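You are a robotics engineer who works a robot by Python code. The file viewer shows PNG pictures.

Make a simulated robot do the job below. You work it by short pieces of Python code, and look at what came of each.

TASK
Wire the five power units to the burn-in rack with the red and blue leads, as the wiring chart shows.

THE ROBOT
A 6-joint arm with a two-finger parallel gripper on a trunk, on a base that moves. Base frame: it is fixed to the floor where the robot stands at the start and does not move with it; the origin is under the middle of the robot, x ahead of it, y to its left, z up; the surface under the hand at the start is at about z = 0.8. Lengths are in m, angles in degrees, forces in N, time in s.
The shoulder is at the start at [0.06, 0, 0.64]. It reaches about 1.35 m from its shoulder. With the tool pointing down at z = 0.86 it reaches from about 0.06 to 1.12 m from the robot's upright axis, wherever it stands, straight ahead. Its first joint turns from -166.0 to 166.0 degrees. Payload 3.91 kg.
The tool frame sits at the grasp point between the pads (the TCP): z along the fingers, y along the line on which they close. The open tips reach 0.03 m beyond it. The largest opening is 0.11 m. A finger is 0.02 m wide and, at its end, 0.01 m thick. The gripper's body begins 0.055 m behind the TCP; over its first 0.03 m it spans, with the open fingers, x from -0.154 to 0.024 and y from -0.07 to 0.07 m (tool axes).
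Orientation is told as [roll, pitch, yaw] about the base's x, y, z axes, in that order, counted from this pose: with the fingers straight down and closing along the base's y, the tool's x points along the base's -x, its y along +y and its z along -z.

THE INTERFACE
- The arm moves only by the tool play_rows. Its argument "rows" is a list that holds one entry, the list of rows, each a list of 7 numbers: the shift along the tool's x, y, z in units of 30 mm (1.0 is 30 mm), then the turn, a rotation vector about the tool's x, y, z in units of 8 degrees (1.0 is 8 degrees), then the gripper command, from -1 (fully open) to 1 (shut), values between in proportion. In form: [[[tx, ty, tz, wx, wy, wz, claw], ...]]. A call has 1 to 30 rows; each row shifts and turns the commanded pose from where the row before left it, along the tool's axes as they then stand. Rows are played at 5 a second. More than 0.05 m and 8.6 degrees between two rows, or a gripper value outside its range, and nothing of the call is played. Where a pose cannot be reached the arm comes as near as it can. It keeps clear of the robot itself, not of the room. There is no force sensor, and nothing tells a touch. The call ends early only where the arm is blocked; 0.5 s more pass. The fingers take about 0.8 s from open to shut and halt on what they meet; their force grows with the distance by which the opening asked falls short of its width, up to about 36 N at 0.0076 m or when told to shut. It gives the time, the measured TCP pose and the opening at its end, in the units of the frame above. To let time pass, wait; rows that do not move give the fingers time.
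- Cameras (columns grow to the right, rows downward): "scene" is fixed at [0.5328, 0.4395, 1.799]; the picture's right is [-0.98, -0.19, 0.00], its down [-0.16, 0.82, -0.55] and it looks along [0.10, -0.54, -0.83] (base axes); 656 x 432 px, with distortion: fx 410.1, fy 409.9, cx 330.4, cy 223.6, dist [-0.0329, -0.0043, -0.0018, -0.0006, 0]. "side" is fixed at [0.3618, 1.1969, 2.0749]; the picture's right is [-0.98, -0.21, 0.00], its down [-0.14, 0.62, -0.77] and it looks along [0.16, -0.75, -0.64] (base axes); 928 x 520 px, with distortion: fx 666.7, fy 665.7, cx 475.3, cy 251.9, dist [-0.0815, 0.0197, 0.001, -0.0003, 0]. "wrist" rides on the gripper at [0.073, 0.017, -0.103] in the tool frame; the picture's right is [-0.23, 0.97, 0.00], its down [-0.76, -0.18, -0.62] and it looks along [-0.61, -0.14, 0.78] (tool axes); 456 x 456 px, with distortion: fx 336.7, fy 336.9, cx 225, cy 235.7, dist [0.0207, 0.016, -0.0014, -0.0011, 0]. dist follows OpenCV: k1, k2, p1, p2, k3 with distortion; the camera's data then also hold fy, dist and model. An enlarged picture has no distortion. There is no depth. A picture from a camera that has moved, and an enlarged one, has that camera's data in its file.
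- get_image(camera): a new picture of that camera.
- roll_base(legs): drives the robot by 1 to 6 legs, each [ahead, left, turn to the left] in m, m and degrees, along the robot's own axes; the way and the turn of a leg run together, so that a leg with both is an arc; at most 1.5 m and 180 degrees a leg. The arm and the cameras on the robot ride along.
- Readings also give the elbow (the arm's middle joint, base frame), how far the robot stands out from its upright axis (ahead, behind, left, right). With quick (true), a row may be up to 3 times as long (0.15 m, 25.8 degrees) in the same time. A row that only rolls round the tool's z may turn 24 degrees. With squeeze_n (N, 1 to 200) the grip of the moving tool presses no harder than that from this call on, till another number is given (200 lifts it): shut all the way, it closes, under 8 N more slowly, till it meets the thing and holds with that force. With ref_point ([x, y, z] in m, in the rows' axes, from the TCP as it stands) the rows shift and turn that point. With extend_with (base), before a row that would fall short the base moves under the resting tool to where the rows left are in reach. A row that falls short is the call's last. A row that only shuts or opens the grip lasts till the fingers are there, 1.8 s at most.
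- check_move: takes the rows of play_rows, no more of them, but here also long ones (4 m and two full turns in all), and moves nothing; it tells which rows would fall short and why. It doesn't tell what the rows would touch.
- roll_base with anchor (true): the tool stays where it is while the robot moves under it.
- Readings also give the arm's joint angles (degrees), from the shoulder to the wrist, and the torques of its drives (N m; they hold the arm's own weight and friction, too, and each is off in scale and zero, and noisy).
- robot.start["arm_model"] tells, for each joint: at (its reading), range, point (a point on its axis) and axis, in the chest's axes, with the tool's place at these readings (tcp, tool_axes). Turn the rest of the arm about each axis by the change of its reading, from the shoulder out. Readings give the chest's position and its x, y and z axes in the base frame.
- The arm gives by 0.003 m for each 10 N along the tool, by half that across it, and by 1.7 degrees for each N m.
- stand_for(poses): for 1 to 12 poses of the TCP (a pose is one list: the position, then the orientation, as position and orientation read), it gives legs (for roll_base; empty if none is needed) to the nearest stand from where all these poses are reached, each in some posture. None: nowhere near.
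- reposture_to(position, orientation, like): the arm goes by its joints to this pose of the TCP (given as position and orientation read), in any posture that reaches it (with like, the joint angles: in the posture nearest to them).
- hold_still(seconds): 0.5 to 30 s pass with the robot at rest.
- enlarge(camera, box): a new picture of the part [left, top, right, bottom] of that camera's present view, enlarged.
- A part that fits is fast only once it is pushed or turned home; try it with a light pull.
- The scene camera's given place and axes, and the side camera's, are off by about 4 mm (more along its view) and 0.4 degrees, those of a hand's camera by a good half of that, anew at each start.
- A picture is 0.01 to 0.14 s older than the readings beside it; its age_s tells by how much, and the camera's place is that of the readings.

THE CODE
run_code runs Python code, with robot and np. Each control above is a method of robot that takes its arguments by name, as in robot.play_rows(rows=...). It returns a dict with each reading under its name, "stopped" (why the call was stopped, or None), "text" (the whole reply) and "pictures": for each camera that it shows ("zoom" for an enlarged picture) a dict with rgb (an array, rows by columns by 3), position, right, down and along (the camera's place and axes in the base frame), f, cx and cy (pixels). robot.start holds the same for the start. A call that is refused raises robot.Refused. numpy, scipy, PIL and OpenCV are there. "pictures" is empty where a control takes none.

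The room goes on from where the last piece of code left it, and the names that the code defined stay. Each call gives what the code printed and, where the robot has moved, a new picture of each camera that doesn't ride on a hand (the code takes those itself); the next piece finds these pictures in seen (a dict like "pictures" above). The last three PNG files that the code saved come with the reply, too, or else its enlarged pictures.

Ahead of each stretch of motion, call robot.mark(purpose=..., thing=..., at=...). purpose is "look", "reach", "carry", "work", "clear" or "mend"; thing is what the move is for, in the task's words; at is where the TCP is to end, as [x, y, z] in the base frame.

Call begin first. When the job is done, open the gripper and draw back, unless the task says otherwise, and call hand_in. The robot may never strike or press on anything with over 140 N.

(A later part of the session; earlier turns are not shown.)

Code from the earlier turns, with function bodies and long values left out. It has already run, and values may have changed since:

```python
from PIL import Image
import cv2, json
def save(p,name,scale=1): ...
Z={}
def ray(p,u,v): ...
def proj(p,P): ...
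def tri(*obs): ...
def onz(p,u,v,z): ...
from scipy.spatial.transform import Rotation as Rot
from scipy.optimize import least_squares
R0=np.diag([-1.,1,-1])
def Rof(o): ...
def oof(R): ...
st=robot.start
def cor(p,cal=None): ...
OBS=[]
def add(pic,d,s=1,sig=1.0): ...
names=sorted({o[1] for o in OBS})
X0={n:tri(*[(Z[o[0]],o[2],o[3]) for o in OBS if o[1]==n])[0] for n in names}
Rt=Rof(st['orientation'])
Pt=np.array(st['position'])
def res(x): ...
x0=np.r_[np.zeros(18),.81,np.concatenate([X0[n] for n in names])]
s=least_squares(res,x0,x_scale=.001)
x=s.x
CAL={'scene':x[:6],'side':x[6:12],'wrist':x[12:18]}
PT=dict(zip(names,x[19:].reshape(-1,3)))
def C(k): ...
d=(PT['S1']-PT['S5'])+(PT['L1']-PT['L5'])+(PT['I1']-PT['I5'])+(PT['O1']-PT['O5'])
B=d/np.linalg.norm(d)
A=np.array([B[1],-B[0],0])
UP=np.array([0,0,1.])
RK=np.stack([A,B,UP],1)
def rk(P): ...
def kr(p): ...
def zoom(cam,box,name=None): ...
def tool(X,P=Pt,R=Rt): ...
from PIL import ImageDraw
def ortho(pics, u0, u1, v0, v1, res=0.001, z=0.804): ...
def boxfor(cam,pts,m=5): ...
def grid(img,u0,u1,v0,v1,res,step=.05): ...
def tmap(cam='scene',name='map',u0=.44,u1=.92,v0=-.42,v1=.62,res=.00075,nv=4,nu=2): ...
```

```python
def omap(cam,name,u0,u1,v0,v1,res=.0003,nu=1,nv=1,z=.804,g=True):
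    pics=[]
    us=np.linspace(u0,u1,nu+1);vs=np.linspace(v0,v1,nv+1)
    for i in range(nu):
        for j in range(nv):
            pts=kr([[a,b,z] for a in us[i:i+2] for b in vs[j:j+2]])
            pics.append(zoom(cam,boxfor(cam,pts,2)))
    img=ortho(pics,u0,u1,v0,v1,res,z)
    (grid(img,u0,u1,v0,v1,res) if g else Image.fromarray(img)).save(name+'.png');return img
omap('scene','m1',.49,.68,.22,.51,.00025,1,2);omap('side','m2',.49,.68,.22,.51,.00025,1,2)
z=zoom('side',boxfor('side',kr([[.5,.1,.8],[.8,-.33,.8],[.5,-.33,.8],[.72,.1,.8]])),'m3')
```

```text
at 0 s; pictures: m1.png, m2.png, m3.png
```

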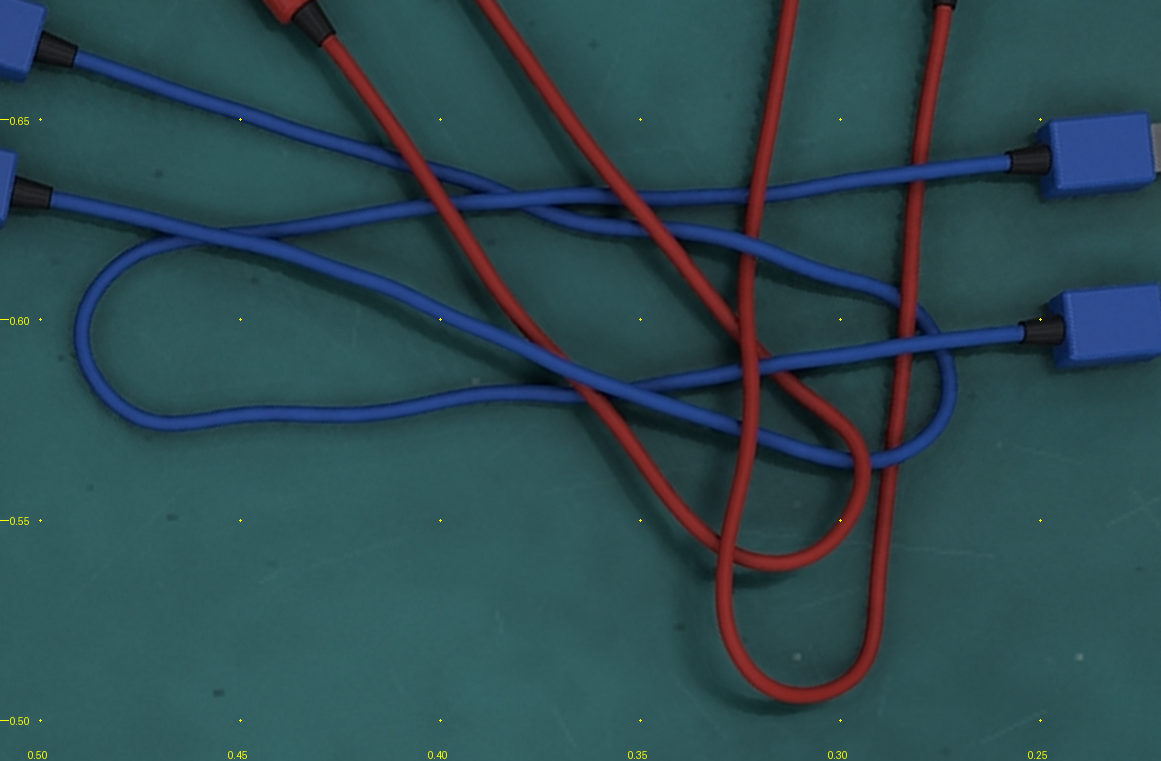

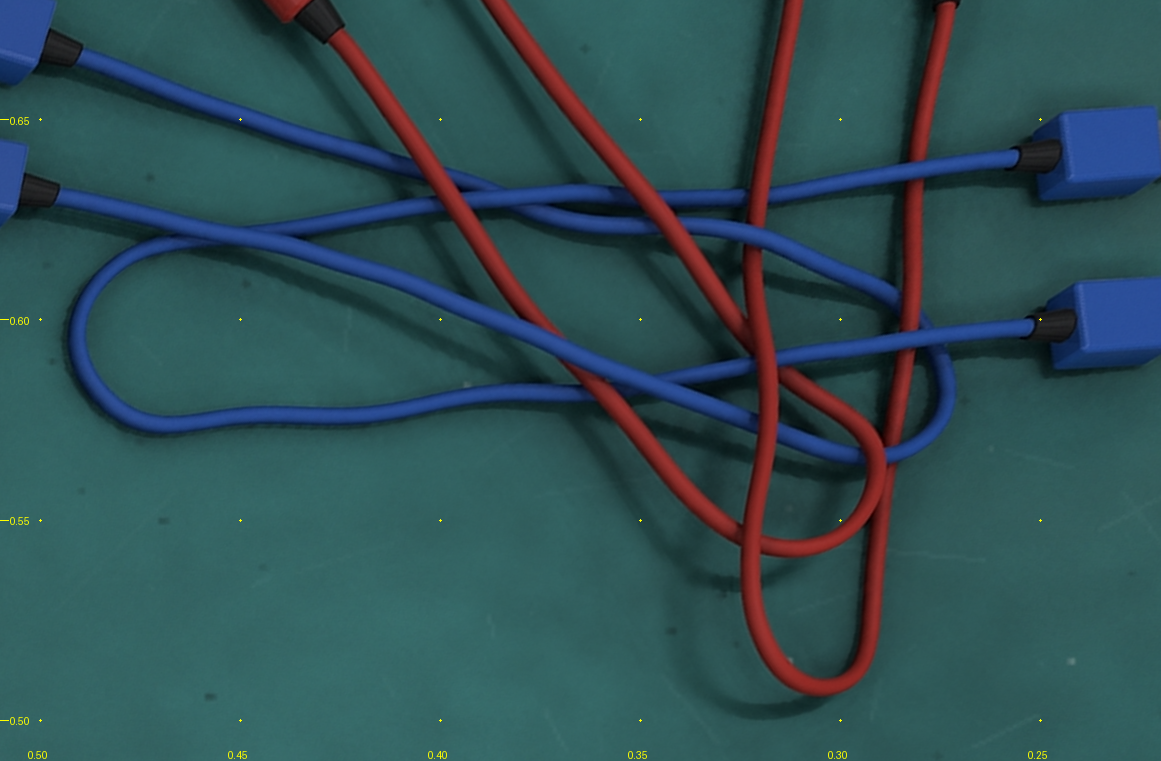

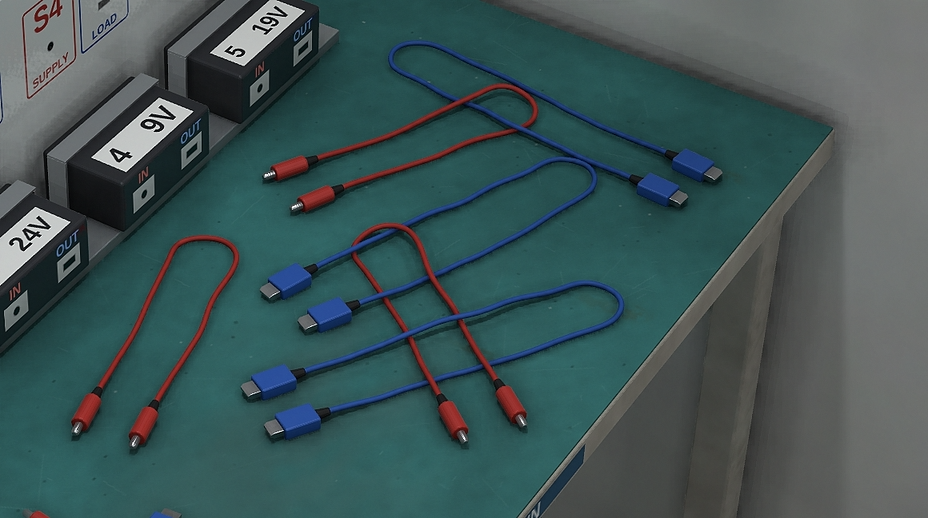

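```python
z=zoom('wrist',[195,35,270,110],'p1');save(z,'p1.png',2)
z=zoom('wrist',[375,55,450,130],'p2');save(z,'p2.png',2)
z=zoom('wrist',[205,220,280,310],'p3');save(z,'p3.png',2)
for k in ['p1','p2','p3']: print(Z[k]['f'])
```

```text
2057.0
2073.0
1707.9
at 0 s; pictures: p1.png, p2.png, p3.png
```

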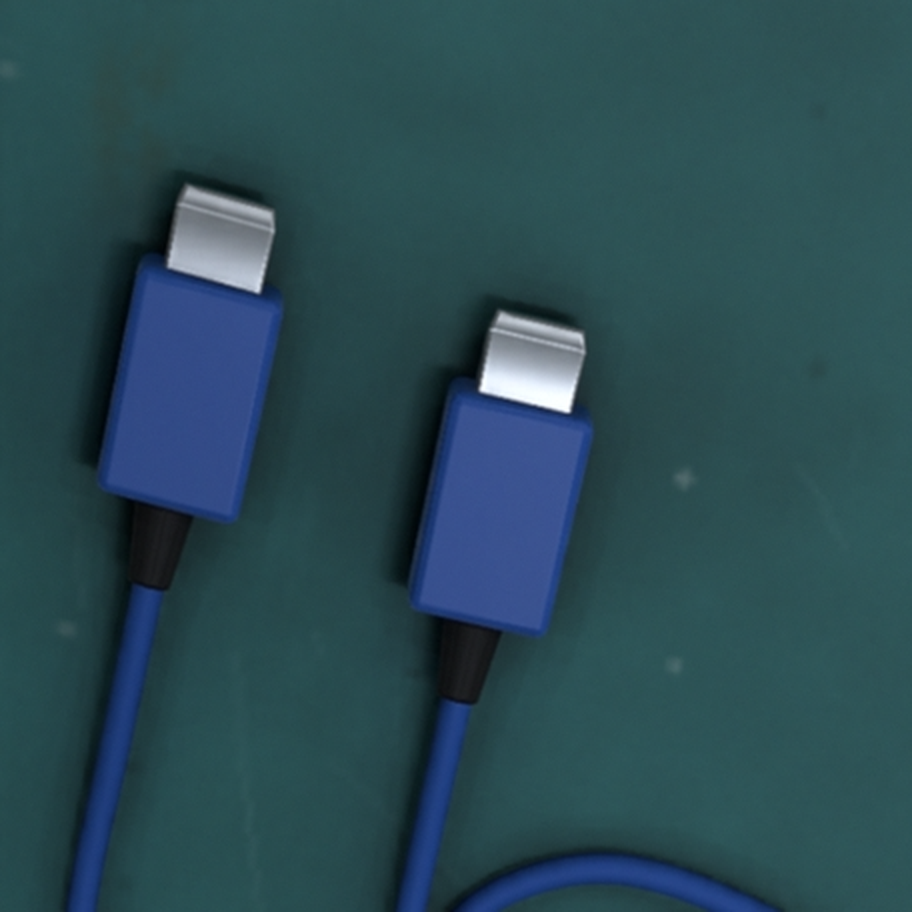

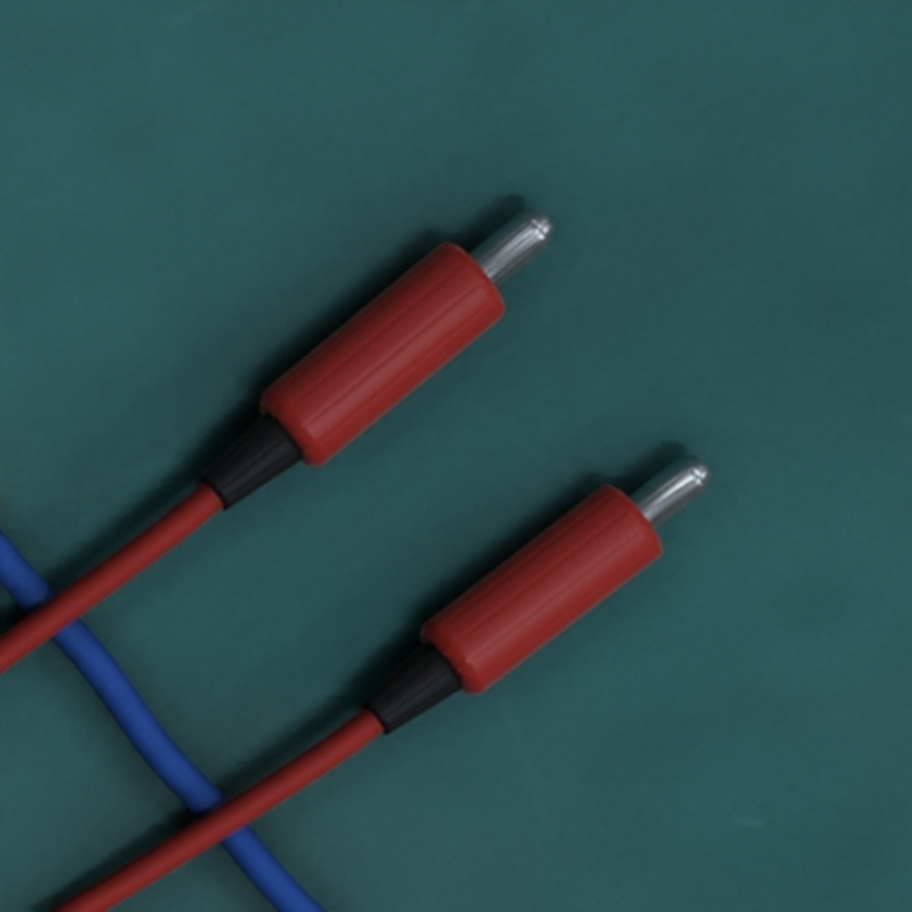

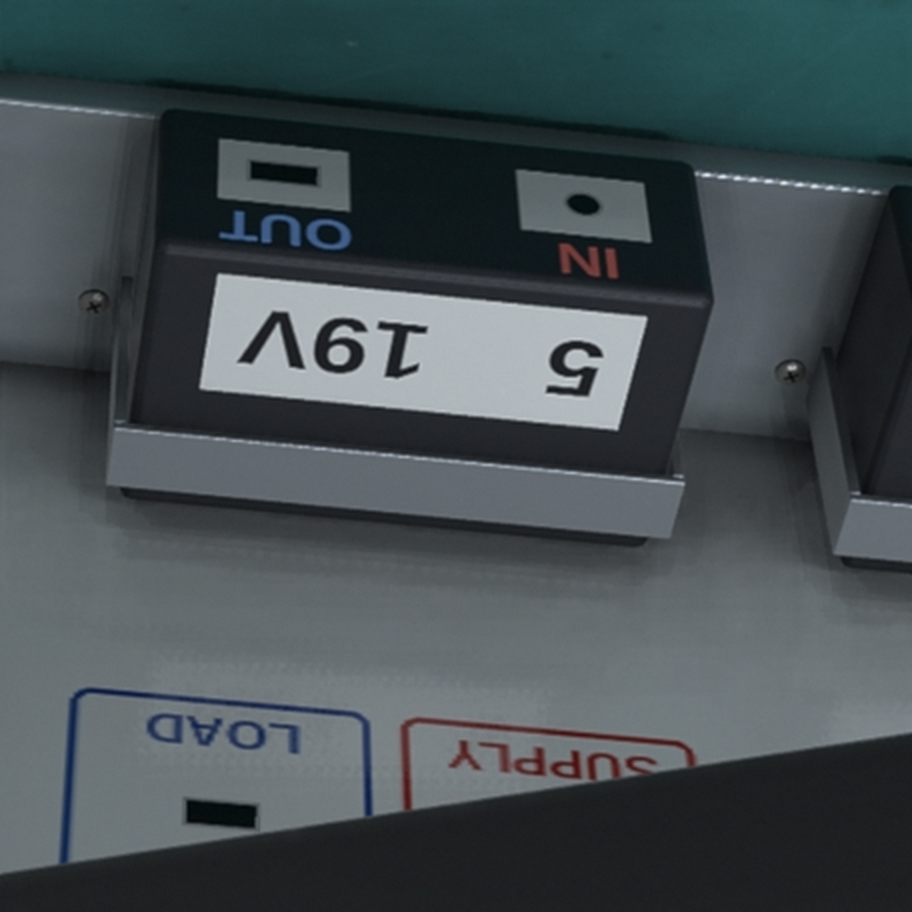

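```python
def w2(k,u,v,z): return rk(onz(C(k),(u+.5)/2-.5,(v+.5)/2-.5,z))
f=lambda k,a,b,z: round(1000*np.linalg.norm(w2(k,*a,z)-w2(k,*b,z)),1)
print('blue w',f('p1',(138,262),(283,298),.811),'len',f('p1',(213,272),(168,507),.811),'tip w',f('p1',(170,250),(267,272),.808),'tip',f('p1',(213,276),(230,194),.808),'relief',f('p1',(164,508),(149,588),.806))
print('red d',f('p2',(353,318),(408,386),.806),'len',f('p2',(481,270),(283,438),.806),'pin',f('p2',(481,270),(548,217),.806),'pin d',f('p2',(497,233),(521,262),.806),'relief',f('p2',(283,438),(212,494),.806))
def onu(p,u,v,U):
    o,d=ray(p,u,v);return rk(o+d*(U-o@A)/(d@A))
for uv in [(219,139),(350,151),(352,211),(217,198),(250,161),(319,168),(319,186),(250,179),(516,169),(645,182),(651,243),(521,230),(566,203),(600,205),(583,194),(584,214)]:
    print(uv,onu(C('p3'),uv[0]/2-.25,uv[1]/2-.25,.8243))
AM=st['arm_model'];JI=[0,1,3,4,5,6]
CH=np.array(st['chest position']);CA=np.array(st['chest axes']).T
def fk(q,CHp=None,CAx=None,full=False):
    R=np.eye(3);t=np.zeros(3);pts=[]
    for j,qq in zip(JI,q):
        a=np.array(AM['axis'][j]);a=a/np.linalg.norm(a);p=np.array(AM['point'][j])
        pts.append(R@p+t)
        Rj=Rot.from_rotvec(a*np.radians(qq-AM['at'][j])).as_matrix()
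        t=R@(p-Rj@p)+t;R=R@Rj
    c=CH if CHp is None else CHp;ca=CA if CAx is None else CAx
    P=c+ca@(R@np.array(AM['tcp'])+t);RR=ca@R@np.array(AM['tool_axes']).T
    return (P,RR,[c+ca@p for p in pts]) if full else (P,RR)
Q0=np.array(AM['at'])[JI];LIM=np.array(AM['range'])[JI]
print(fk(Q0))
def ik(P,R,q0,**k):
    def r(q):
        p,rr=fk(q,**k);return np.r_[(p-P)*100,Rot.from_matrix(rr.T@R).as_rotvec()*20]
    s=least_squares(r,q0);return s.x,s.cost
def toolR(psi,style,th,pitch=0,roll=0):
    d=kr([np.cos(np.radians(psi)),np.sin(np.radians(psi)),0]);l=np.cross(UP,d);t=np.radians(th)
    z=d*np.sin(t)-UP*np.cos(t);x=(d*np.cos(t)+UP*np.sin(t))*(-1 if style=='A' else 1)
    R=np.stack([x,np.cross(z,x),z],1)
    return Rot.from_rotvec(-l*np.radians(pitch)).as_matrix()@Rot.from_rotvec(d*np.radians(roll)).as_matrix()@R
picks=dict(R1=(.715,.413,33,'A'),R2=(.705,.308,-5,'A'),R3=(.743,.167,103,'A'),R4=(.537,.043,143,'A'),R4b=(.537,.043,143,'B'),R5=(.77,-.12,65,'A'),B1=(.635,.52,80,'A'),B2=(.642,.233,-85,'A'),B3=(.62,.1,58,'A'),B4=(.703,-.018,70,'A'),B5=(.535,-.247,178,'A'),B5b=(.535,-.247,178,'B'),
 I1=(.806,.437,0,'A'),I3=(.806,.137,0,'A'),O5=(.806,-.223,0,'A'),I4b=(.806,-.013,0,'B'),O5b=(.806,-.223,0,'B'),L4b=(.88,-.076,0,'B'),S3=(.88,.139,0,'A'),S1=(.88,.439,0,'A'))
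for bv in [0,.15]:
  print('base v',bv)
  for n,(u,v,psi,sty) in picks.items():
    th=43 if sty=='A' else 12
    R=toolR(psi,sty,th);z=.929 if n[0] in 'SL' else .829 if n[0] in 'IO' else .806
    P=kr([u,v-bv,z])-R[:,2]*.026
    az=-np.degrees(np.arctan2(P[1],P[0]));rel=psi-20.6+az
    if sty=='B': rel-=180
    q,c=ik(P,R,[az,15,90,0,60,-rel]);_,_,pts=fk(q,full=True)
    print(n,q.round(0),round(c,4),'elbow',rk(pts[2]).round(2))
```

```text
blue w 17.7 len 26.8 tip w 11.8 tip 9.1 relief 9.6
red d 12.5 len 27.0 pin 8.6 pin d 5.3 relief 9.7
(219, 139) [ 0.8243 -0.2363  0.8197]
(350, 151) [ 0.8243 -0.2099  0.8192]
(352, 211) [ 0.8243 -0.2098  0.8382]
(217, 198) [ 0.8243 -0.2364  0.8384]
(250, 161) [ 0.8243 -0.23    0.8257]
(319, 168) [ 0.8243 -0.2162  0.8257]
(319, 186) [ 0.8243 -0.2162  0.8314]
(250, 179) [ 0.8243 -0.2299  0.8314]
(516, 169) [ 0.8243 -0.1762  0.8195]
(645, 182) [ 0.8243 -0.1498  0.8195]
(651, 243) [ 0.8243 -0.1502  0.8387]
(521, 230) [ 0.8243 -0.1762  0.8388]
(566, 203) [ 0.8243 -0.1666  0.8288]
(600, 205) [ 0.8243 -0.1597  0.8284]
(583, 194) [ 0.8243 -0.1629  0.8254]
(584, 214) [ 0.8243 -0.1632  0.8317]
(array([ 0.3556, -0.4187,  1.2553]), array([[-1.    , -0.    ,  0.0009],
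       [ 0.    ,  1.    , -0.0004],
       [-0.0009, -0.0004, -1.    ]]))
base v 0
R1 [ -9.   7. 115.   7.  16.  -9.] 0.0 elbow [0.16 0.08 1.22]
R2 [-11.   4. 118. -51.  31.  75.] 0.0 elbow [0.13 0.07 1.23]
R3 [  21.   17.  101.   43.   78. -119.] 0.0 elbow [0.27 0.02 1.19]
R4 [  28.    7.  114.   20.   97. -155.] 0.0 elbow [0.18 0.01 1.22]
R4b [ 21.  -4. 120.   7.  73.  33.] 0.0 elbow [0.06 0.02 1.23]
R5 [  44.   16.  103.   47.   69. -110.] 0.0 elbow [ 0.24 -0.06  1.2 ]
B1 [-11.  11. 110.  52.  40. -84.] 0.0 elbow [0.19 0.1  1.21]
B2 [-12.  13. 106. -37.  85. 130.] 0.0 elbow [0.21 0.12 1.21]
B3 [ 27.  -5. 128.  54.  50. -98.] 0.0 elbow [0.06 0.02 1.23]
B4 [  38.    8.  113.   48.   66. -111.] 0.0 elbow [ 0.18 -0.02  1.22]
B5 [  44.   14.  105.  -15.  101. -199.] 0.0 elbow [ 0.23 -0.05  1.2 ]
B5b [ 48.   3. 113.  -5.  75. -23.] 0.0 elbow [ 0.13 -0.01  1.23]
I1 [-14.  16. 100. -43.  35.  65.] 0.0 elbow [0.23 0.14 1.2 ]
I3 [ 10.   6. 114. -23.  20.  30.] 0.0 elbow [0.16 0.04 1.23]
O5 [ 43.   9. 110.  37.  25. -51.] 0.0 elbow [ 0.18 -0.03  1.22]
I4b [ 23.  13.  98.   1.  57. 177.] 0.0 elbow [0.23 0.01 1.21]
O5b [ 40.  16.  93.   5.  59. 159.] 0.0 elbow [ 0.26 -0.05  1.2 ]
L4b [ 28.  19.  79.   2.  70. 172.] 0.0 elbow [ 0.29 -0.01  1.19]
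S3 [ 11.   9.  98. -13.  31.  19.] 0.0 elbow [0.19 0.05 1.22]
S1 [-11.  20.  84. -32.  43.  49.] 0.0 elbow [0.26 0.15 1.18]
base v 0.15
R1 [  4.   2. 121.  36.  19. -47.] 0.0 elbow [0.12 0.04 1.23]
R2 [  4.  -2. 125. -43.  22.  58.] 0.0 elbow [0.08 0.03 1.23]
R3 [  33.   19.   99.   38.   85. -127.] 0.0 elbow [ 0.28 -0.03  1.19]
R4 [  41.   10.  110.   12.  101. -165.] 0.0 elbow [ 0.2  -0.03  1.21]
R4b [ 38.  -1. 118.   4.  75.  19.] 0.0 elbow [0.09 0.01 1.23]
R5 [  55.   22.   94.   44.   77. -114.] 0.0 elbow [ 0.28 -0.13  1.17]
B1 [  1.   5. 117.  53.  48. -95.] 0.0 elbow [0.15 0.05 1.23]
B2 [ -0.   7. 114. -42.  77. 123.] 0.0 elbow [0.17 0.07 1.22]
B3 [  44.   -1.  124.   50.   61. -108.] 0.0 elbow [0.09 0.01 1.23]
B4 [  50.   14.  106.   44.   75. -117.] 0.0 elbow [ 0.22 -0.07  1.21]
B5 [  54.   21.   96.  -21.  101. -209.] 0.0 elbow [ 0.27 -0.12  1.18]
B5b [ 59.  11. 103.  -7.  76. -34.] 0.0 elbow [ 0.18 -0.08  1.21]
I1 [ -3.  10. 109. -39.  27.  54.] 0.0 elbow [0.19 0.08 1.22]
I3 [ 24.   5. 115.   8.  18. -10.] 0.0 elbow [0.15 0.02 1.23]
O5 [ 54.  15. 101.  43.  34. -64.] 0.0 elbow [ 0.22 -0.09  1.2 ]
I4b [ 35.  15.  95.   4.  58. 164.] 0.0 elbow [ 0.25 -0.03  1.2 ]
O5b [ 50.  22.  85.   7.  63. 148.] 0.0 elbow [ 0.29 -0.11  1.17]
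L4b [ 38.  22.  75.   4.  72. 161.] 0.0 elbow [ 0.31 -0.06  1.17]
S3 [23.  8. 99.  4. 29. -6.] 0.0 elbow [0.19 0.02 1.22]
S1 [ -1.  13.  93. -26.  36.  38.] 0.0 elbow [0.22 0.09 1.21]
at 0 s; pictures: none, as the robot has not moved
```

```python
from scipy.ndimage import gaussian_filter1d
# pose vector: u,v,z of the TCP (rack frame), yaw of housing side, tilt, roll
def PR(p):
    R=RK@Rot.from_euler('z',p[3],degrees=True).as_matrix()@Rot.from_euler('x',p[5],degrees=True).as_matrix()@Rot.from_euler('y',-p[4],degrees=True).as_matrix()@R0
    return kr(p[:3]),R
def pv(P,R,near=0):
    y,r,t=Rot.from_matrix(RK.T@R@R0).as_euler('ZXY',degrees=True)
    y=y+360*round((near-y)/360)
    return np.r_[rk(P),y,-t,r]
def at(G,yaw,tilt,ref,roll=0):
    p=np.r_[G,yaw,tilt,roll].astype(float);_,R=PR(p);p[:3]=np.array(G)-rk(R@np.array(ref));return p
def claw(w): return float(np.clip(1-w/.055,-1,1))
def mkrows(seq,p0):
    P,R=PR(p0);rows=[]
    for p in seq:
        P2,R2=PR(p)
        rows.append([float(a) for a in np.r_[R.T@(P2-P)/.03,np.degrees(Rot.from_matrix(R.T@R2).as_rotvec())/8,claw(p[6])]])
        P,R=P2,R2
    return rows
CUR=np.r_[pv(np.array(st['position']),Rof(st['orientation'])),.11]
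print(CUR)
GA=np.array([.006,0,.0262]);GB=np.array([0,0,.025])
def chk(ps,p0=None):
    r=robot.check_move(rows=[mkrows([np.r_[p[:6],.03] for p in ps],CUR if p0 is None else p0)]);return r['text']
for n,(u,v,psi,sty) in picks.items():
    if n in ['R3','R4','R5','B1','B2','B5']:
        psi=-182 if n=='B5' else psi
        print(n,chk([at([.6,0,1.],psi/2,40,GA),at([u,v,.9],psi,40,GA),at([u,v,.806],psi,40,GA)]))
print('L4b',chk([at([.6,0,1.],-80,0,GB),at([.8,-.076,.93],-180,-12,GB),at([.88,-.076,.93],-180,-12,GB)]))
print('O5b',chk([at([.6,0,1.],-80,0,GB),at([.75,-.223,.93],-180,-12,GB),at([.806,-.223,.83],-180,-12,GB)]))
```

```text
[ 0.4828 -0.2673  1.2539 20.5203 -0.1     0.1     0.11  ]
R3 every row is in reach
R4 every row is in reach
R5 every row is in reach
B1 every row is in reach
B2 every row is in reach
B5 would fall short: row 2, 3 (row 2: the arm would meet the robot's body; short by 0.033 m and 10.0 degrees; another posture of the arm reaches the last pose; with extend_with the robot looks for a place from which the rows are in reach)
L4b every row is in reach
O5b every row is in reach
at 0 s; pictures: scene, side
```

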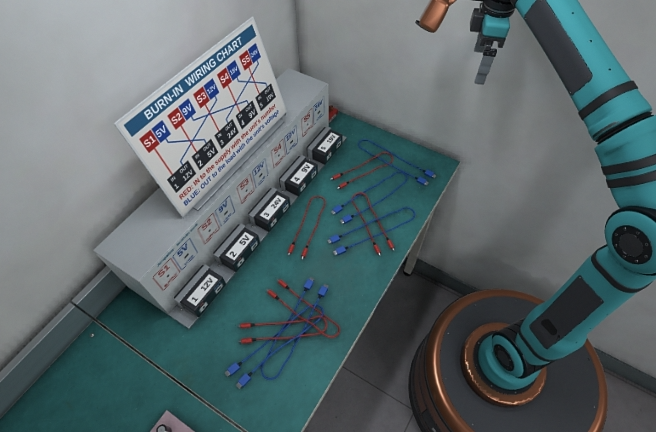

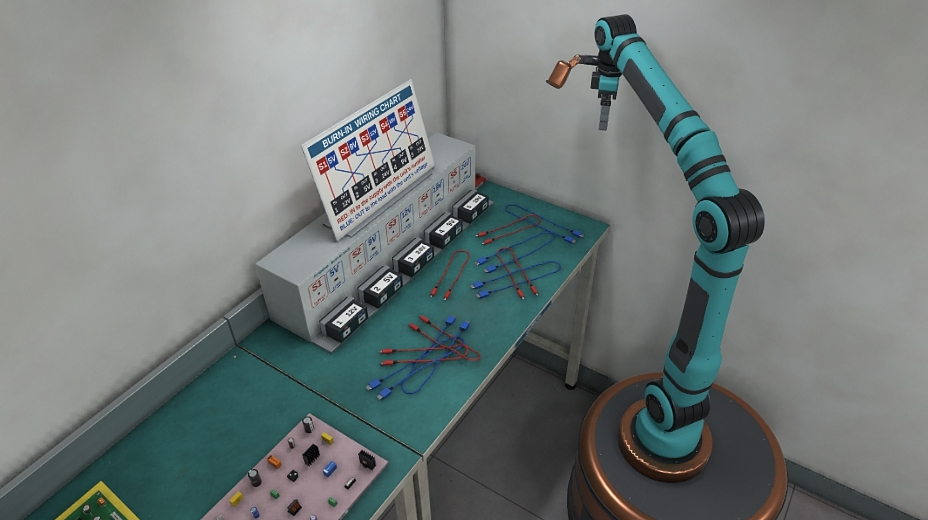

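```python
from scipy.spatial import ConvexHull
from scipy.ndimage import map_coordinates
DIM=dict(red=dict(L=.027,r=.00615,pin=.009),blue=dict(L=.027,w=.018,h=.0115,pin=.009))
def plugpts(col):
    D=DIM[col];L=D['L'];b=.001
    if col=='red':
        a=np.linspace(0,2*np.pi,32,endpoint=False)
        return np.array([[x,r*np.cos(t),r*np.sin(t)] for x,r in [(0,D['r']-b),(-b,D['r']),(-L+b,D['r']),(-L,D['r']-b)] for t in a])
    w,h=D['w']/2,D['h']/2;o=[]
    for sx in(-1,1):
        for sy in(-1,1):
            for sz in(-1,1):
                for e in [(0,b,b),(b,0,b),(b,b,0),(.3*b,.3*b,b),(.3*b,b,.3*b),(b,.3*b,.3*b)]:
                    o.append([-L/2+sx*(L/2-e[0]),sy*(w-e[1]),sz*(h-e[2])])
    return np.array(o)
def pinpts(col):
    if col=='red':
        a=np.linspace(0,2*np.pi,16,endpoint=False)
        return np.array([[x,r*np.cos(t),r*np.sin(t)] for x,r in [(0,.0027),(.0075,.0027),(.009,.0014)] for t in a])
    return np.array([[x,sy*w,sz*h] for x,w,h in [(0,.006,.00225),(.0075,.006,.00225),(.009,.005,.0012)] for sy in(-1,1) for sz in(-1,1)])
def relpts(col):
    a=np.linspace(0,2*np.pi,16,endpoint=False);L=DIM[col]['L']
    return np.array([[x,r*np.cos(t),r*np.sin(t)] for x,r in [(-L,.0036),(-L-.0097,.0024)] for t in a])
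# plug pose: u,v,z of the body's front face centre, heading, pitch (nose up +), roll
def plugR(x): return RK@Rot.from_euler('ZYX',[x[3],-x[4],x[5]],degrees=True).as_matrix()
def plugW(x,pts): return kr(x[:3])+np.array(pts)@plugR(x).T
def plugx(P,R,near=0):
    y,p,r=Rot.from_matrix(RK.T@R).as_euler('ZYX',degrees=True);return np.r_[rk(P),y+360*round((near-y)/360),-p,r]
def chroma(rgb,col):
    a=cv2.GaussianBlur(rgb.astype(np.float32),(0,0),.8)
    return (a[...,0]-a[...,1]) if col=='red' else (a[...,2]-a[...,1])
def pj(q,P):
    if 'dist' in q: return proj(q,P)
    Q=np.array(P)-q['position'];dz=Q@q['along']
    return np.stack([Q@q['right']/dz*q['f']+q['cx'],Q@q['down']/dz*q['f']+q['cy']],-1)
def fitplug(col,x0,pics,sig=(.02,.02,.02,30,30,30),masks=None,iters=(4,2.5,1.5,1,.8),verbose=True):
    x=np.array(x0,float);x0=x.copy();pts=plugpts(col);qs=[cor(p) for p in pics];ch=[chroma(p['rgb'],col) for p in pics]
    sig=np.array(sig,float)
    if col=='red': sig[5]=.01
    for rng in iters:
        E=[]
        for k,(q,c) in enumerate(zip(qs,ch)):
            W=plugW(x,pts);uv=pj(q,W);hv=ConvexHull(uv).vertices;ppm=q['f']/((W.mean(0)-q['position'])@q['along'])/1000
            occ=[cv2.convexHull(pj(q,plugW(x,f(col))).astype(np.float32)) for f in (pinpts,relpts)]
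            cen=uv[hv].mean(0);step=.7*ppm;acc=0
            for i,j in zip(hv,np.roll(hv,-1)):
                e=uv[j]-uv[i];l=np.linalg.norm(e)
                if l<1e-6: continue
                n=np.array([e[1],-e[0]])/l
                if n@(uv[i]-cen)<0:n=-n
                while acc<l:
                    t=acc/l;acc+=step;p=uv[i]+t*e
                    if any(cv2.pointPolygonTest(o,(float(p[0]),float(p[1])),True)>-.6*ppm for o in occ): continue
                    if not(3<p[0]<c.shape[1]-4 and 3<p[1]<c.shape[0]-4): continue
                    if masks is not None and masks[k] is not None and masks[k][int(p[1]),int(p[0])]: continue
                    R_=max(rng*ppm,3.5);s=np.linspace(-R_,R_,41);pr=map_coordinates(c,[p[1]+s*n[1],p[0]+s*n[0]],order=1,mode='nearest')
                    g=-np.gradient(gaussian_filter1d(pr,1.2));m=int(np.argmax(g))
                    if pr[:m+1].max()-pr[m:].min()<18 or pr[:m+1].max()<15 or m in(0,40): continue
                    w=np.clip(g-.5*g[m],0,None)*(abs(np.arange(41)-m)<9);sm=(w@s)/w.sum()
                    E.append((k,pts[i]+t*(pts[j]-pts[i]),p+sm*n,n,max(.5,.12*ppm)))
                acc-=l
        G=[(qs[k],np.array([e[1] for e in E if e[0]==k]),np.array([e[2] for e in E if e[0]==k]),np.array([e[3] for e in E if e[0]==k]),np.array([e[4] for e in E if e[0]==k])) for k in range(len(qs)) if any(e[0]==k for e in E)]
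        def r(y): return np.concatenate([((pj(q,plugW(y,m))-t)*n).sum(1)/s for q,m,t,n,s in G]+[(y-x0)/sig])
        so=least_squares(r,x,x_scale=[.001]*3+[2]*3,loss='cauchy' if rng<2 else 'soft_l1');x=so.x
    if verbose: print(col,x,'n',[len(g[1]) for g in G],'med',np.median(abs(so.fun[:-6])).round(2))
    return x
def overlay(p,col,x,scale=3,half=.035,extra=None,size=None):
    q=cor(p);c=plugW(x,[[-.012,0,0]])[0];uv=pj(q,c);h=half*q['f']/((c-q['position'])@q['along'])
    S=size or 450;k=S/(2*h)
    M=np.array([[k,0,S/2-k*uv[0]],[0,k,S/2-k*uv[1]]]);im=cv2.warpAffine(p['rgb'],M,(S,S),flags=cv2.INTER_CUBIC)
    for f in (plugpts,pinpts,relpts):
        hull=cv2.convexHull(((pj(q,plugW(x,f(col)))-uv)*k+S/2).astype(np.float32))
        cv2.polylines(im,[(hull*16).astype(np.int32)],True,(255,255,0),1,cv2.LINE_AA,4)
    if extra is not None:
        for e in (np.atleast_2d(pj(q,extra))-uv)*k+S/2: cv2.drawMarker(im,(int(round(e[0])),int(round(e[1]))),(0,255,255),cv2.MARKER_CROSS,9,1)
    return im
def camnow(cam):
    if cam=='wrist': p=robot.get_image(camera='wrist')['pictures']['wrist']
    else: p=dict(robot.start['pictures'][cam])
    p['cam']=cam;return p
def zoomat(cam,X,mag=6,base=None):
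    p=base or camnow(cam);h,w=p['rgb'].shape[:2];uv=proj(cor(p),X);a,b=w/mag/2,h/mag/2
    cx=np.clip(uv[0],a,w-a);cy=np.clip(uv[1],b,h-b)
    return zoom(cam,[cx-a,cy-b,cx+a,cy+b])
def findplug(col,u,v,psi,z=.806,pitch=0,roll=0,name='fit',sig=(.02,.02,.02,30,30,30),cams=('scene','side')):
    # u,v: middle of the body
    d=np.array([np.cos(np.radians(psi)),np.sin(np.radians(psi))])*.0135
    x=np.r_[u+d[0],v+d[1],z,psi,pitch,roll];pics=[zoomat(c,kr([u,v,z])) for c in cams]
    x=fitplug(col,x,pics,sig);im=np.hstack([overlay(p,col,x) for p in pics])
    if name: save(im,name+'.png')
    return x,im,pics
x,im1,_=findplug('red',.743,.167,103);xR3U=x
x,im2,_=findplug('blue',.657,.078,58)
save(np.vstack([im1,im2]),'fit.png')
for a in [('red',.704,.157,103),('red',.715,.413,33),('red',.705,.308,-5),('red',.537,.043,143),('red',.77,-.12,62),('blue',.673,.513,75),('blue',.642,.233,-85),('blue',.535,-.247,178),('blue',.703,-.018,70)]: findplug(*a,name=None)
```

```text
red [  0.7396   0.1836   0.8058 107.2412   6.8789   0.0001] n [83, 75] med 1.19
blue [ 0.6634  0.0906  0.804  60.5456  0.066  14.8696] n [96, 93] med 0.35
red [  0.7009   0.1736   0.8058 106.9477   6.8823   0.    ] n [84, 75] med 1.2
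red [ 0.7228  0.4223  0.8074 41.4111  6.2216 -0.0001] n [91, 87] med 1.55
red [  0.7196   0.3071   0.8034 -10.9896  -9.3878   0.0001] n [85, 78] med 1.58
red [  0.5272   0.0545   0.8063 139.626    6.1814   0.    ] n [83, 75] med 1.7
red [ 0.7769 -0.1096  0.8053 69.0033  8.0072  0.0001] n [85, 82] med 1.11
blue [  0.675    0.5274   0.8089  77.7476  14.0697 -10.7136] n [94, 90] med 0.51
blue [  0.6432   0.224    0.8013 -79.7879 -18.2635   8.4256] n [98, 85] med 1.0
blue [  0.5211  -0.2463   0.8032 176.3628  -0.8258 -14.106 ] n [101, 88] med 0.52
blue [ 0.7074 -0.0018  0.8036 72.9955  0.224  15.6913] n [97, 90] med 0.59
at 0 s; pictures: fit.png
```

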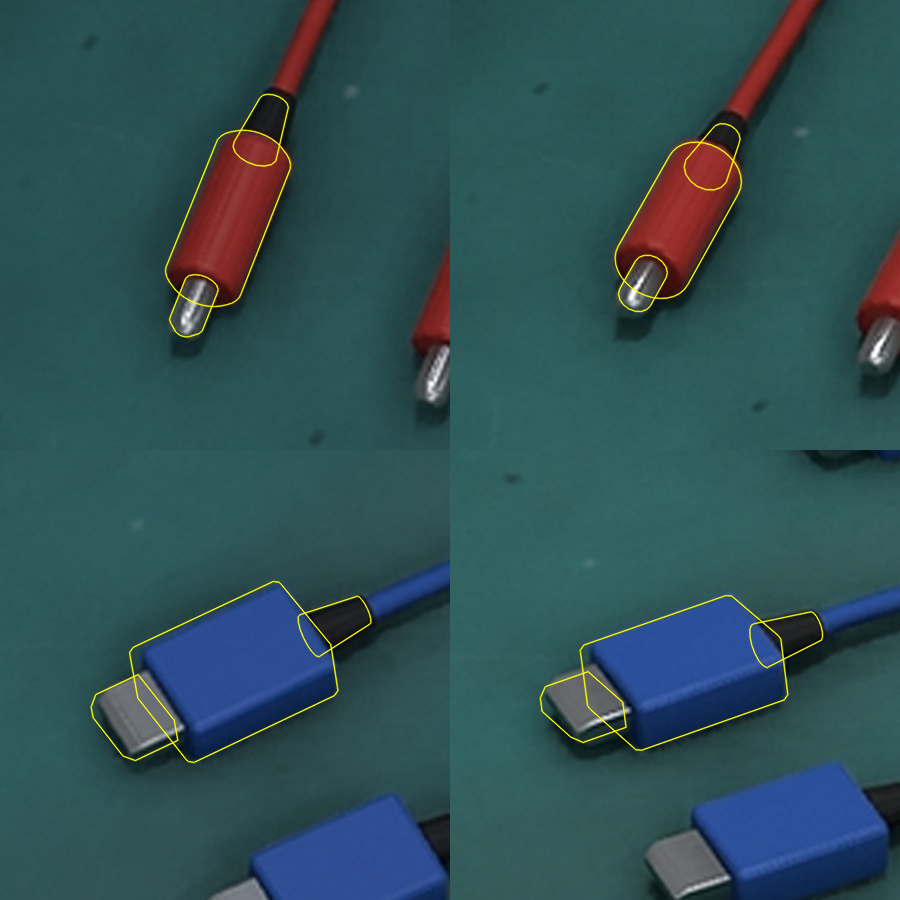

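```python
def chroma(rgb,col):
    a=cv2.GaussianBlur(rgb.astype(np.float32),(0,0),.7);s=a.sum(2)+40
    return 220*((a[...,0]-a[...,1]) if col=='red' else (a[...,2]-a[...,1]))/s
def edges(col,x,p,rng=1.2):
    pts=plugpts(col);q=cor(p);c=chroma(p['rgb'],col);E=[]
    W=plugW(x,pts);uv=pj(q,W);hv=ConvexHull(uv).vertices;ppm=q['f']/((W.mean(0)-q['position'])@q['along'])/1000
    occ=[cv2.convexHull(pj(q,plugW(x,f(col))).astype(np.float32)) for f in (pinpts,relpts)]
    cen=uv[hv].mean(0);acc=0
    for i,j in zip(hv,np.roll(hv,-1)):
        e=uv[j]-uv[i];l=np.linalg.norm(e)
        if l<1e-6: continue
        n=np.array([e[1],-e[0]])/l
        if n@(uv[i]-cen)<0:n=-n
        while acc<l:
            t=acc/l;acc+=.7*ppm;pp=uv[i]+t*e
            if any(cv2.pointPolygonTest(o,(float(pp[0]),float(pp[1])),True)>-.6*ppm for o in occ): continue
            R_=max(rng*ppm,3.5);s=np.linspace(-R_,R_,41);pr=map_coordinates(c,[pp[1]+s*n[1],pp[0]+s*n[0]],order=1,mode='nearest')
            g=-np.gradient(gaussian_filter1d(pr,1.2));m=int(np.argmax(g))
            if pr[:m+1].max()-pr[m:].min()<18 or m in(0,40): continue
            w=np.clip(g-.5*g[m],0,None)*(abs(np.arange(41)-m)<9);E.append((i,j,t,*(pp+(w@s)/w.sum()*n),*n,ppm))
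        acc-=l
    return q,np.array(E)
flat=(.02,.02,.02,30,.01,.01)
sets=dict(red=[(.743,.167,103,None),(.704,.157,103,None),(.715,.413,36,None),(.705,.308,-5,None),(.537,.043,143,'p2'),(.512,.01,143,'p2'),(.77,-.12,62,'w3')],blue=[(.657,.078,58,None),(.673,.513,75,None),(.642,.233,-85,None),(.535,-.247,178,'p1'),(.527,-.287,174,'p1'),(.703,-.018,70,'w3')])
for col,L in sets.items():
    data=[]
    for u,v,psi,w in L:
        x,_,pics=findplug(col,u,v,psi,name=None,sig=flat)
        if w: pics=pics+[Z[w]]
        data.append([x,pics])
    keys=['L','r'] if col=='red' else ['L','w','h']
    for it in range(3):
        for dd in data: dd[0]=fitplug(col,dd[0],dd[1],flat,verbose=False,iters=(1.5,1))
        ED=[[edges(col,x,p) for p in pics] for x,pics in data]
        def r(y):
            for k,val in zip(keys,y): DIM[col][k]=val
            pts=plugpts(col);o=[]
            for n,ed in enumerate(ED):
                xx=np.r_[y[len(keys)+4*n:len(keys)+4*n+4],0,0]
                for q,E in ed:
                    i,j=E[:,0].astype(int),E[:,1].astype(int);m=pts[i]+E[:,2:3]*(pts[j]-pts[i])
                    o.append(((pj(q,plugW(xx,m))-E[:,3:5])*E[:,5:7]).sum(1)/E[:,7]/.15)
            return np.concatenate(o)
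        y0=np.r_[[DIM[col][k] for k in keys],np.concatenate([d[0][:4] for d in data])]
        so=least_squares(r,y0,x_scale='jac',loss='soft_l1');r(so.x)
    print(DIM[col],np.median(abs(so.fun)));print(so.x[len(keys):].reshape(-1,4))
x,im1,_=findplug('red',.743,.167,103);xR3U=x
x,im2,_=findplug('blue',.657,.078,58)
save(np.vstack([im1,im2]),'fit.png')
```

```text
red [  0.7396   0.1837   0.8051 105.1709   0.0003   0.0001] n [87, 79] med 1.18
red [  0.7009   0.1737   0.8052 105.0839   0.0003  -0.    ] n [85, 78] med 1.18
red [ 0.7234  0.4218  0.8059 37.3402 -0.0001 -0.0001] n [90, 89] med 0.99
red [ 0.7195  0.3084  0.8055 -6.1439 -0.0002  0.0001] n [87, 83] med 0.93
red [  0.5273   0.0531   0.8038 142.0207   0.0003   0.0001] n [87, 80] med 1.14
red [  0.5024   0.0207   0.8056 140.9114   0.0003   0.    ] n [87, 80] med 1.25
red [ 0.7773 -0.1099  0.8041 62.6307  0.0002  0.0001] n [87, 86] med 0.88
{'L': np.float64(0.026007465709702457), 'r': np.float64(0.00589851003619774), 'pin': 0.009} 0.7483472619209383
[[  0.7391   0.1844   0.8062 104.6136]
 [  0.7004   0.1745   0.8062 104.6276]
 [  0.7233   0.4219   0.8061  37.4397]
 [  0.7195   0.3082   0.8057  -6.8064]
 [  0.5264   0.0547   0.8059 142.2368]
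 [  0.5019   0.0209   0.8061 142.6794]
 [  0.7763  -0.1082   0.806   61.9032]]
blue [ 0.6641  0.0893  0.8016 60.9062  0.0003  0.0001] n [101, 93] med 1.63
blue [ 0.6769  0.5265  0.8034 73.0256  0.0003 -0.0002] n [107, 98] med 1.94
blue [  0.6422   0.2228   0.8069 -83.6216  -0.0001   0.0007] n [94, 87] med 1.25
blue [  0.5214  -0.2464   0.8023 175.919    0.0001  -0.0004] n [102, 94] med 1.61
blue [  0.5129  -0.2849   0.8029 173.3823   0.0002  -0.0004] n [102, 93] med 1.18
blue [ 0.7072 -0.0019  0.8026 74.1415  0.0003 -0.0001] n [98, 95] med 1.21
{'L': np.float64(0.025580048823757112), 'w': np.float64(0.018037368724322173), 'h': np.float64(0.00948432590541693), 'pin': 0.009} 0.6749586546407136
[[  0.6624   0.0899   0.8045  60.5111]
 [  0.6758   0.5258   0.8055  73.0064]
 [  0.6419   0.2244   0.8062 -84.7984]
 [  0.5225  -0.2464   0.8033 175.8303]
 [  0.5136  -0.2837   0.8051 173.6248]
 [  0.7061  -0.0012   0.8056  71.888 ]]
red [  0.7389   0.1845   0.8066 104.9043   1.032    0.    ] n [82, 75] med 0.41
blue [ 0.6623  0.0899  0.8046 60.69    0.2439  0.4488] n [94, 91] med 0.17
at 0 s; pictures: fit.png
```

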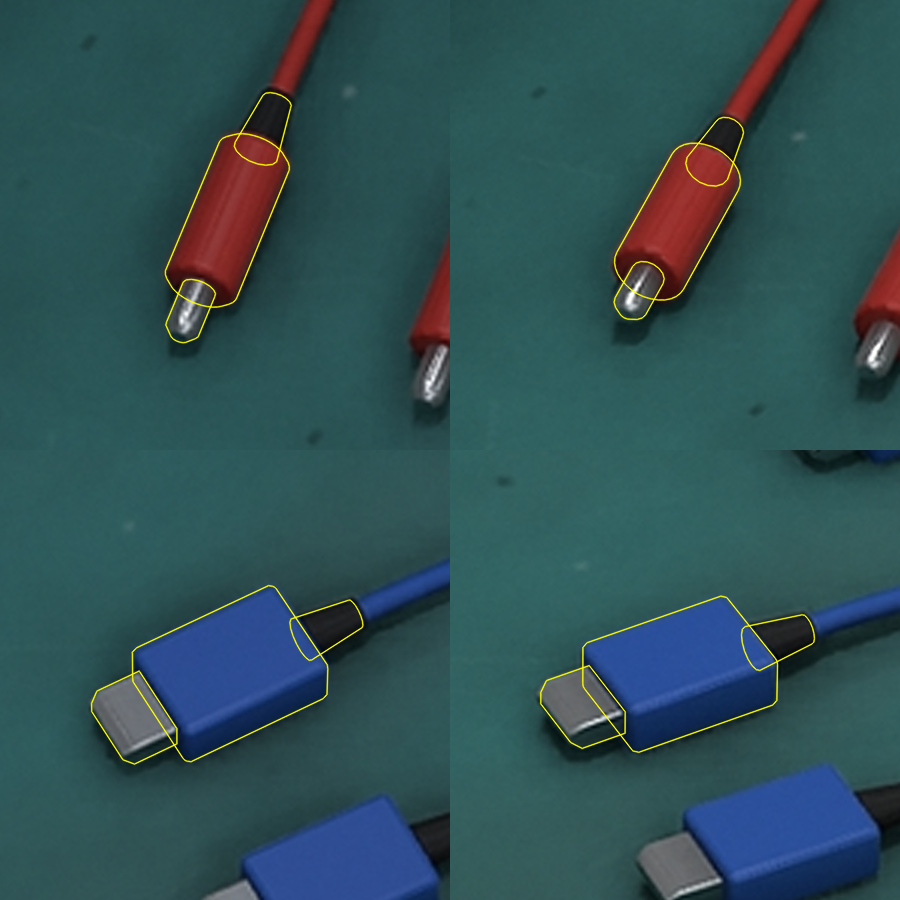

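```python
DIM['red'].update(L=.026,r=.0059);DIM['blue'].update(L=.0257,w=.018,h=.0096)
HAND=np.array([[x,y,z] for x,z in [(-.16,-.072),(-.125,-.066),(-.125,-.14),(-.10,-.125),(-.152,-.09)] for y in(-.06,0,.06)]+[[x,y,z] for x in(-.024,.024) for y in(-.062,0,.062) for z in(-.055,-.11)]+[[.073,.017,-.103],[-.047,0,-.065]]+[[.06*np.cos(a),.06*np.sin(a),z] for a in np.arange(8)*np.pi/4 for z in(-.17,-.25)])
def clearance(p,fing=False):
    P,R=PR(p);H=HAND
    if fing: H=np.array([[x,s*(p[6]/2+t),z] for x in(-.01,.01) for s in(-1,1) for t,z in[(0,.03),(.01,.03),(.018,0),(.02,-.05)]])
    W=rk(P+H@R.T);u,v,z=W.T
    inv=np.maximum(-.285-v,v-.497)
    d=dict(table=z-.8,wall=v+.39,units=np.maximum(np.maximum(.824-u,z-.857),inv),rack=np.maximum(np.maximum(.899-u,z-1.0),inv),chart=np.maximum(np.maximum((.927+(z-1)*.3-u)*.958,np.maximum(z-1.27,1.0-z)),np.maximum(-.125-v,v-.325)))
    return {k:float(a.min()) for k,a in d.items()}
def plan(wps,v=.038,w=7.8,sm=.6,acc=.4,p0=None):
    W=np.array([CUR if p0 is None else p0]+[np.array(a,float) for a in wps])
    cost=lambda d:np.maximum(np.maximum(np.linalg.norm(d[...,:3],axis=-1)/v,np.linalg.norm(d[...,3:6],axis=-1)/w),abs(d[...,6])/.025)
    s=np.r_[0,np.cumsum(cost(np.diff(W,axis=0))+1e-9)];N=400
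    D=np.stack([np.interp(np.linspace(0,s[-1],N),s,W[:,i]) for i in range(7)],1)
    if len(W)>2 and sm>0:
        Pd=np.vstack([2*D[0]-D[:0:-1],D,2*D[-1]-D[-2::-1]]);D=gaussian_filter1d(Pd,min(sm/s[-1]*N,N/5),axis=0)[N-1:2*N-1];D[0]=W[0];D[-1]=W[-1]
    s=np.r_[0,np.cumsum(cost(np.diff(D,axis=0))+1e-12)];L=s[-1];n=1
    while True:
        k=np.arange(n)+1;sp=np.minimum(1,np.minimum(k*acc,(n+1-k)*acc))
        if sp.sum()>=L: break
        n+=1
    t=np.cumsum(sp)/sp.sum()*L
    return np.stack([np.interp(t,s,D[:,i]) for i in range(7)],1)
LOG=[]
def play(seq,**k):
    global CUR,LAST,MEAS
    seq=np.array(seq);nch=int(np.ceil(len(seq)/30))
    for ch in np.array_split(seq,nch):
        r=robot.play_rows(rows=[mkrows(ch,CUR)],**k);CUR=ch[-1].copy();LAST=r
        MEAS=pv(np.array(r['position']),Rof(r['orientation']),CUR[3]);LOG.append((CUR.copy(),MEAS.copy(),r['opening'],r['joint angles'],r['joint torques']))
        if r['stopped']: print('STOPPED',r['text']);break
    e=MEAS-CUR[:6];print('t %.1f'%r['time'],'meas',MEAS,'err mm',(e[:3]*1e3).round(1),'deg',e[3:].round(2),'open',r['opening'],'q',r['joint angles'])
    return r
def minclear(seq):
    c=[clearance(p) for p in seq];f=[clearance(p,True) for p in seq]
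    return {k:round(min(a[k] for a in c),3) for k in c[0]},{k:round(min(a[k] for a in f),4) for k in ['table','units','rack']}
def go(wps,purpose=None,thing=None,extra=(),lim=.008,pk={},**k):
    seq=plan(wps,**k);c,f=minclear(seq)
    if min(c.values())<lim or min(f.values())<-.0015: raise Exception('clearance %s %s'%(c,f))
    if len(extra): seq=np.vstack([seq,extra])
    for i in range(0,1):
        t=robot.check_move(rows=[mkrows(seq[np.unique(np.linspace(0,len(seq)-1,min(30,len(seq))).round().astype(int))],CUR)])['text']
        if 'every row' not in t: raise Exception(t)
    if purpose: robot.mark(purpose=purpose,thing=thing,at=[float(a) for a in kr(seq[-1][:3])])
    print(len(seq),'rows',c,f);return play(seq,**pk)
TZ=.8
def grasppose(x,th=42,back=.017,op=.026,style='A',tz=None):
    # lowest finger corner on the plug's line, 'back' behind the body's front
    t=np.radians(th);d=np.array([np.cos(np.radians(x[3])),np.sin(np.radians(x[3]))])
    fwd=.03*np.sin(t)-.01*np.cos(t) if style=='A' else .025*np.sin(t)
    down=.03*np.cos(t)+.01*np.sin(t)
    uv=x[:2]-d*(back+fwd)
    return np.r_[uv,(TZ if tz is None else tz)+down,x[3] if style=='A' else x[3]-180,th if style=='A' else -th,0,op]
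def off(p,fwd=0,up=0,left=0,op=None):
    p=np.array(p,float);a=np.radians(p[3]+(0 if p[4]>0 else 180))
    p[0]+=fwd*np.cos(a)-left*np.sin(a);p[1]+=fwd*np.sin(a)+left*np.cos(a);p[2]+=up
    if op is not None:p[6]=op
    return p
g=grasppose(xR3U);print(g)
r=go([off(g,-.03,.10),off(g,-.012,.035)],'reach','red lead for unit 3',sm=1.2)
print(r['text'])
w=camnow('wrist');save(w,'w.png',2);print({a:b for a,b in w.items() if a!='rgb'})
```

```text
[  0.7466   0.1559   0.829  104.9043  42.       0.       0.026 ]
19 rows {'table': 0.089, 'wall': 0.065, 'units': 0.032, 'rack': 0.05, 'chart': 0.07} {'table': 0.035, 'units': 0.0375, 'rack': 0.1069}
t 5.0 meas [  0.7481   0.1447   0.8646 104.9861  42.2002  -0.1482] err mm [-1.6  0.4  0.6] deg [ 0.08  0.2  -0.15] open 0.0271 q [21.5, 15.5, 0.0, 98.2, 40.7, 82.1, -117.5]
time: 5.0
position: [0.7511, -0.128, 0.8646]
orientation: [-0.2, -42.2, 84.5]
opening: 0.0271
joint angles: [21.5, 15.5, 0.0, 98.2, 40.7, 82.1, -117.5]
joint torques: [0.86, -37.48, -1.54, -22.44, 0.51, 0.37, 0.2]
elbow: [0.2457, -0.0768, 1.1996]
joints allow a turn about the tool's z of: [290.0, -50.0]
robot x, y, heading: [0.0007, 0.0, -0.1]
stands out: [0.805, 0.305, 0.305, 0.339]
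chest position: [0.0618, -0.0002, 0.6383]
chest axes: [[1.0, 0.0, -0.004], [0.0, 1.0, 0.0011], [0.004, -0.0011, 1.0]]
{'position': array([ 0.7213, -0.249 ,  0.8924]), 'right': array([-0.9526,  0.2641,  0.1513]), 'down': array([0.1905, 0.1295, 0.9731]), 'along': array([ 0.2375,  0.9557, -0.1737]), 'f': 336.7, 'cx': 225.0, 'cy': 235.7, 'fy': 336.9, 'dist': array([ 0.0207,  0.016 , -0.0014, -0.0011,  0.    ]), 'model': 'radial', 'age_s': 0.087, 'cam': 'wrist'}
at 5 s; pictures: scene, side, w.png
```

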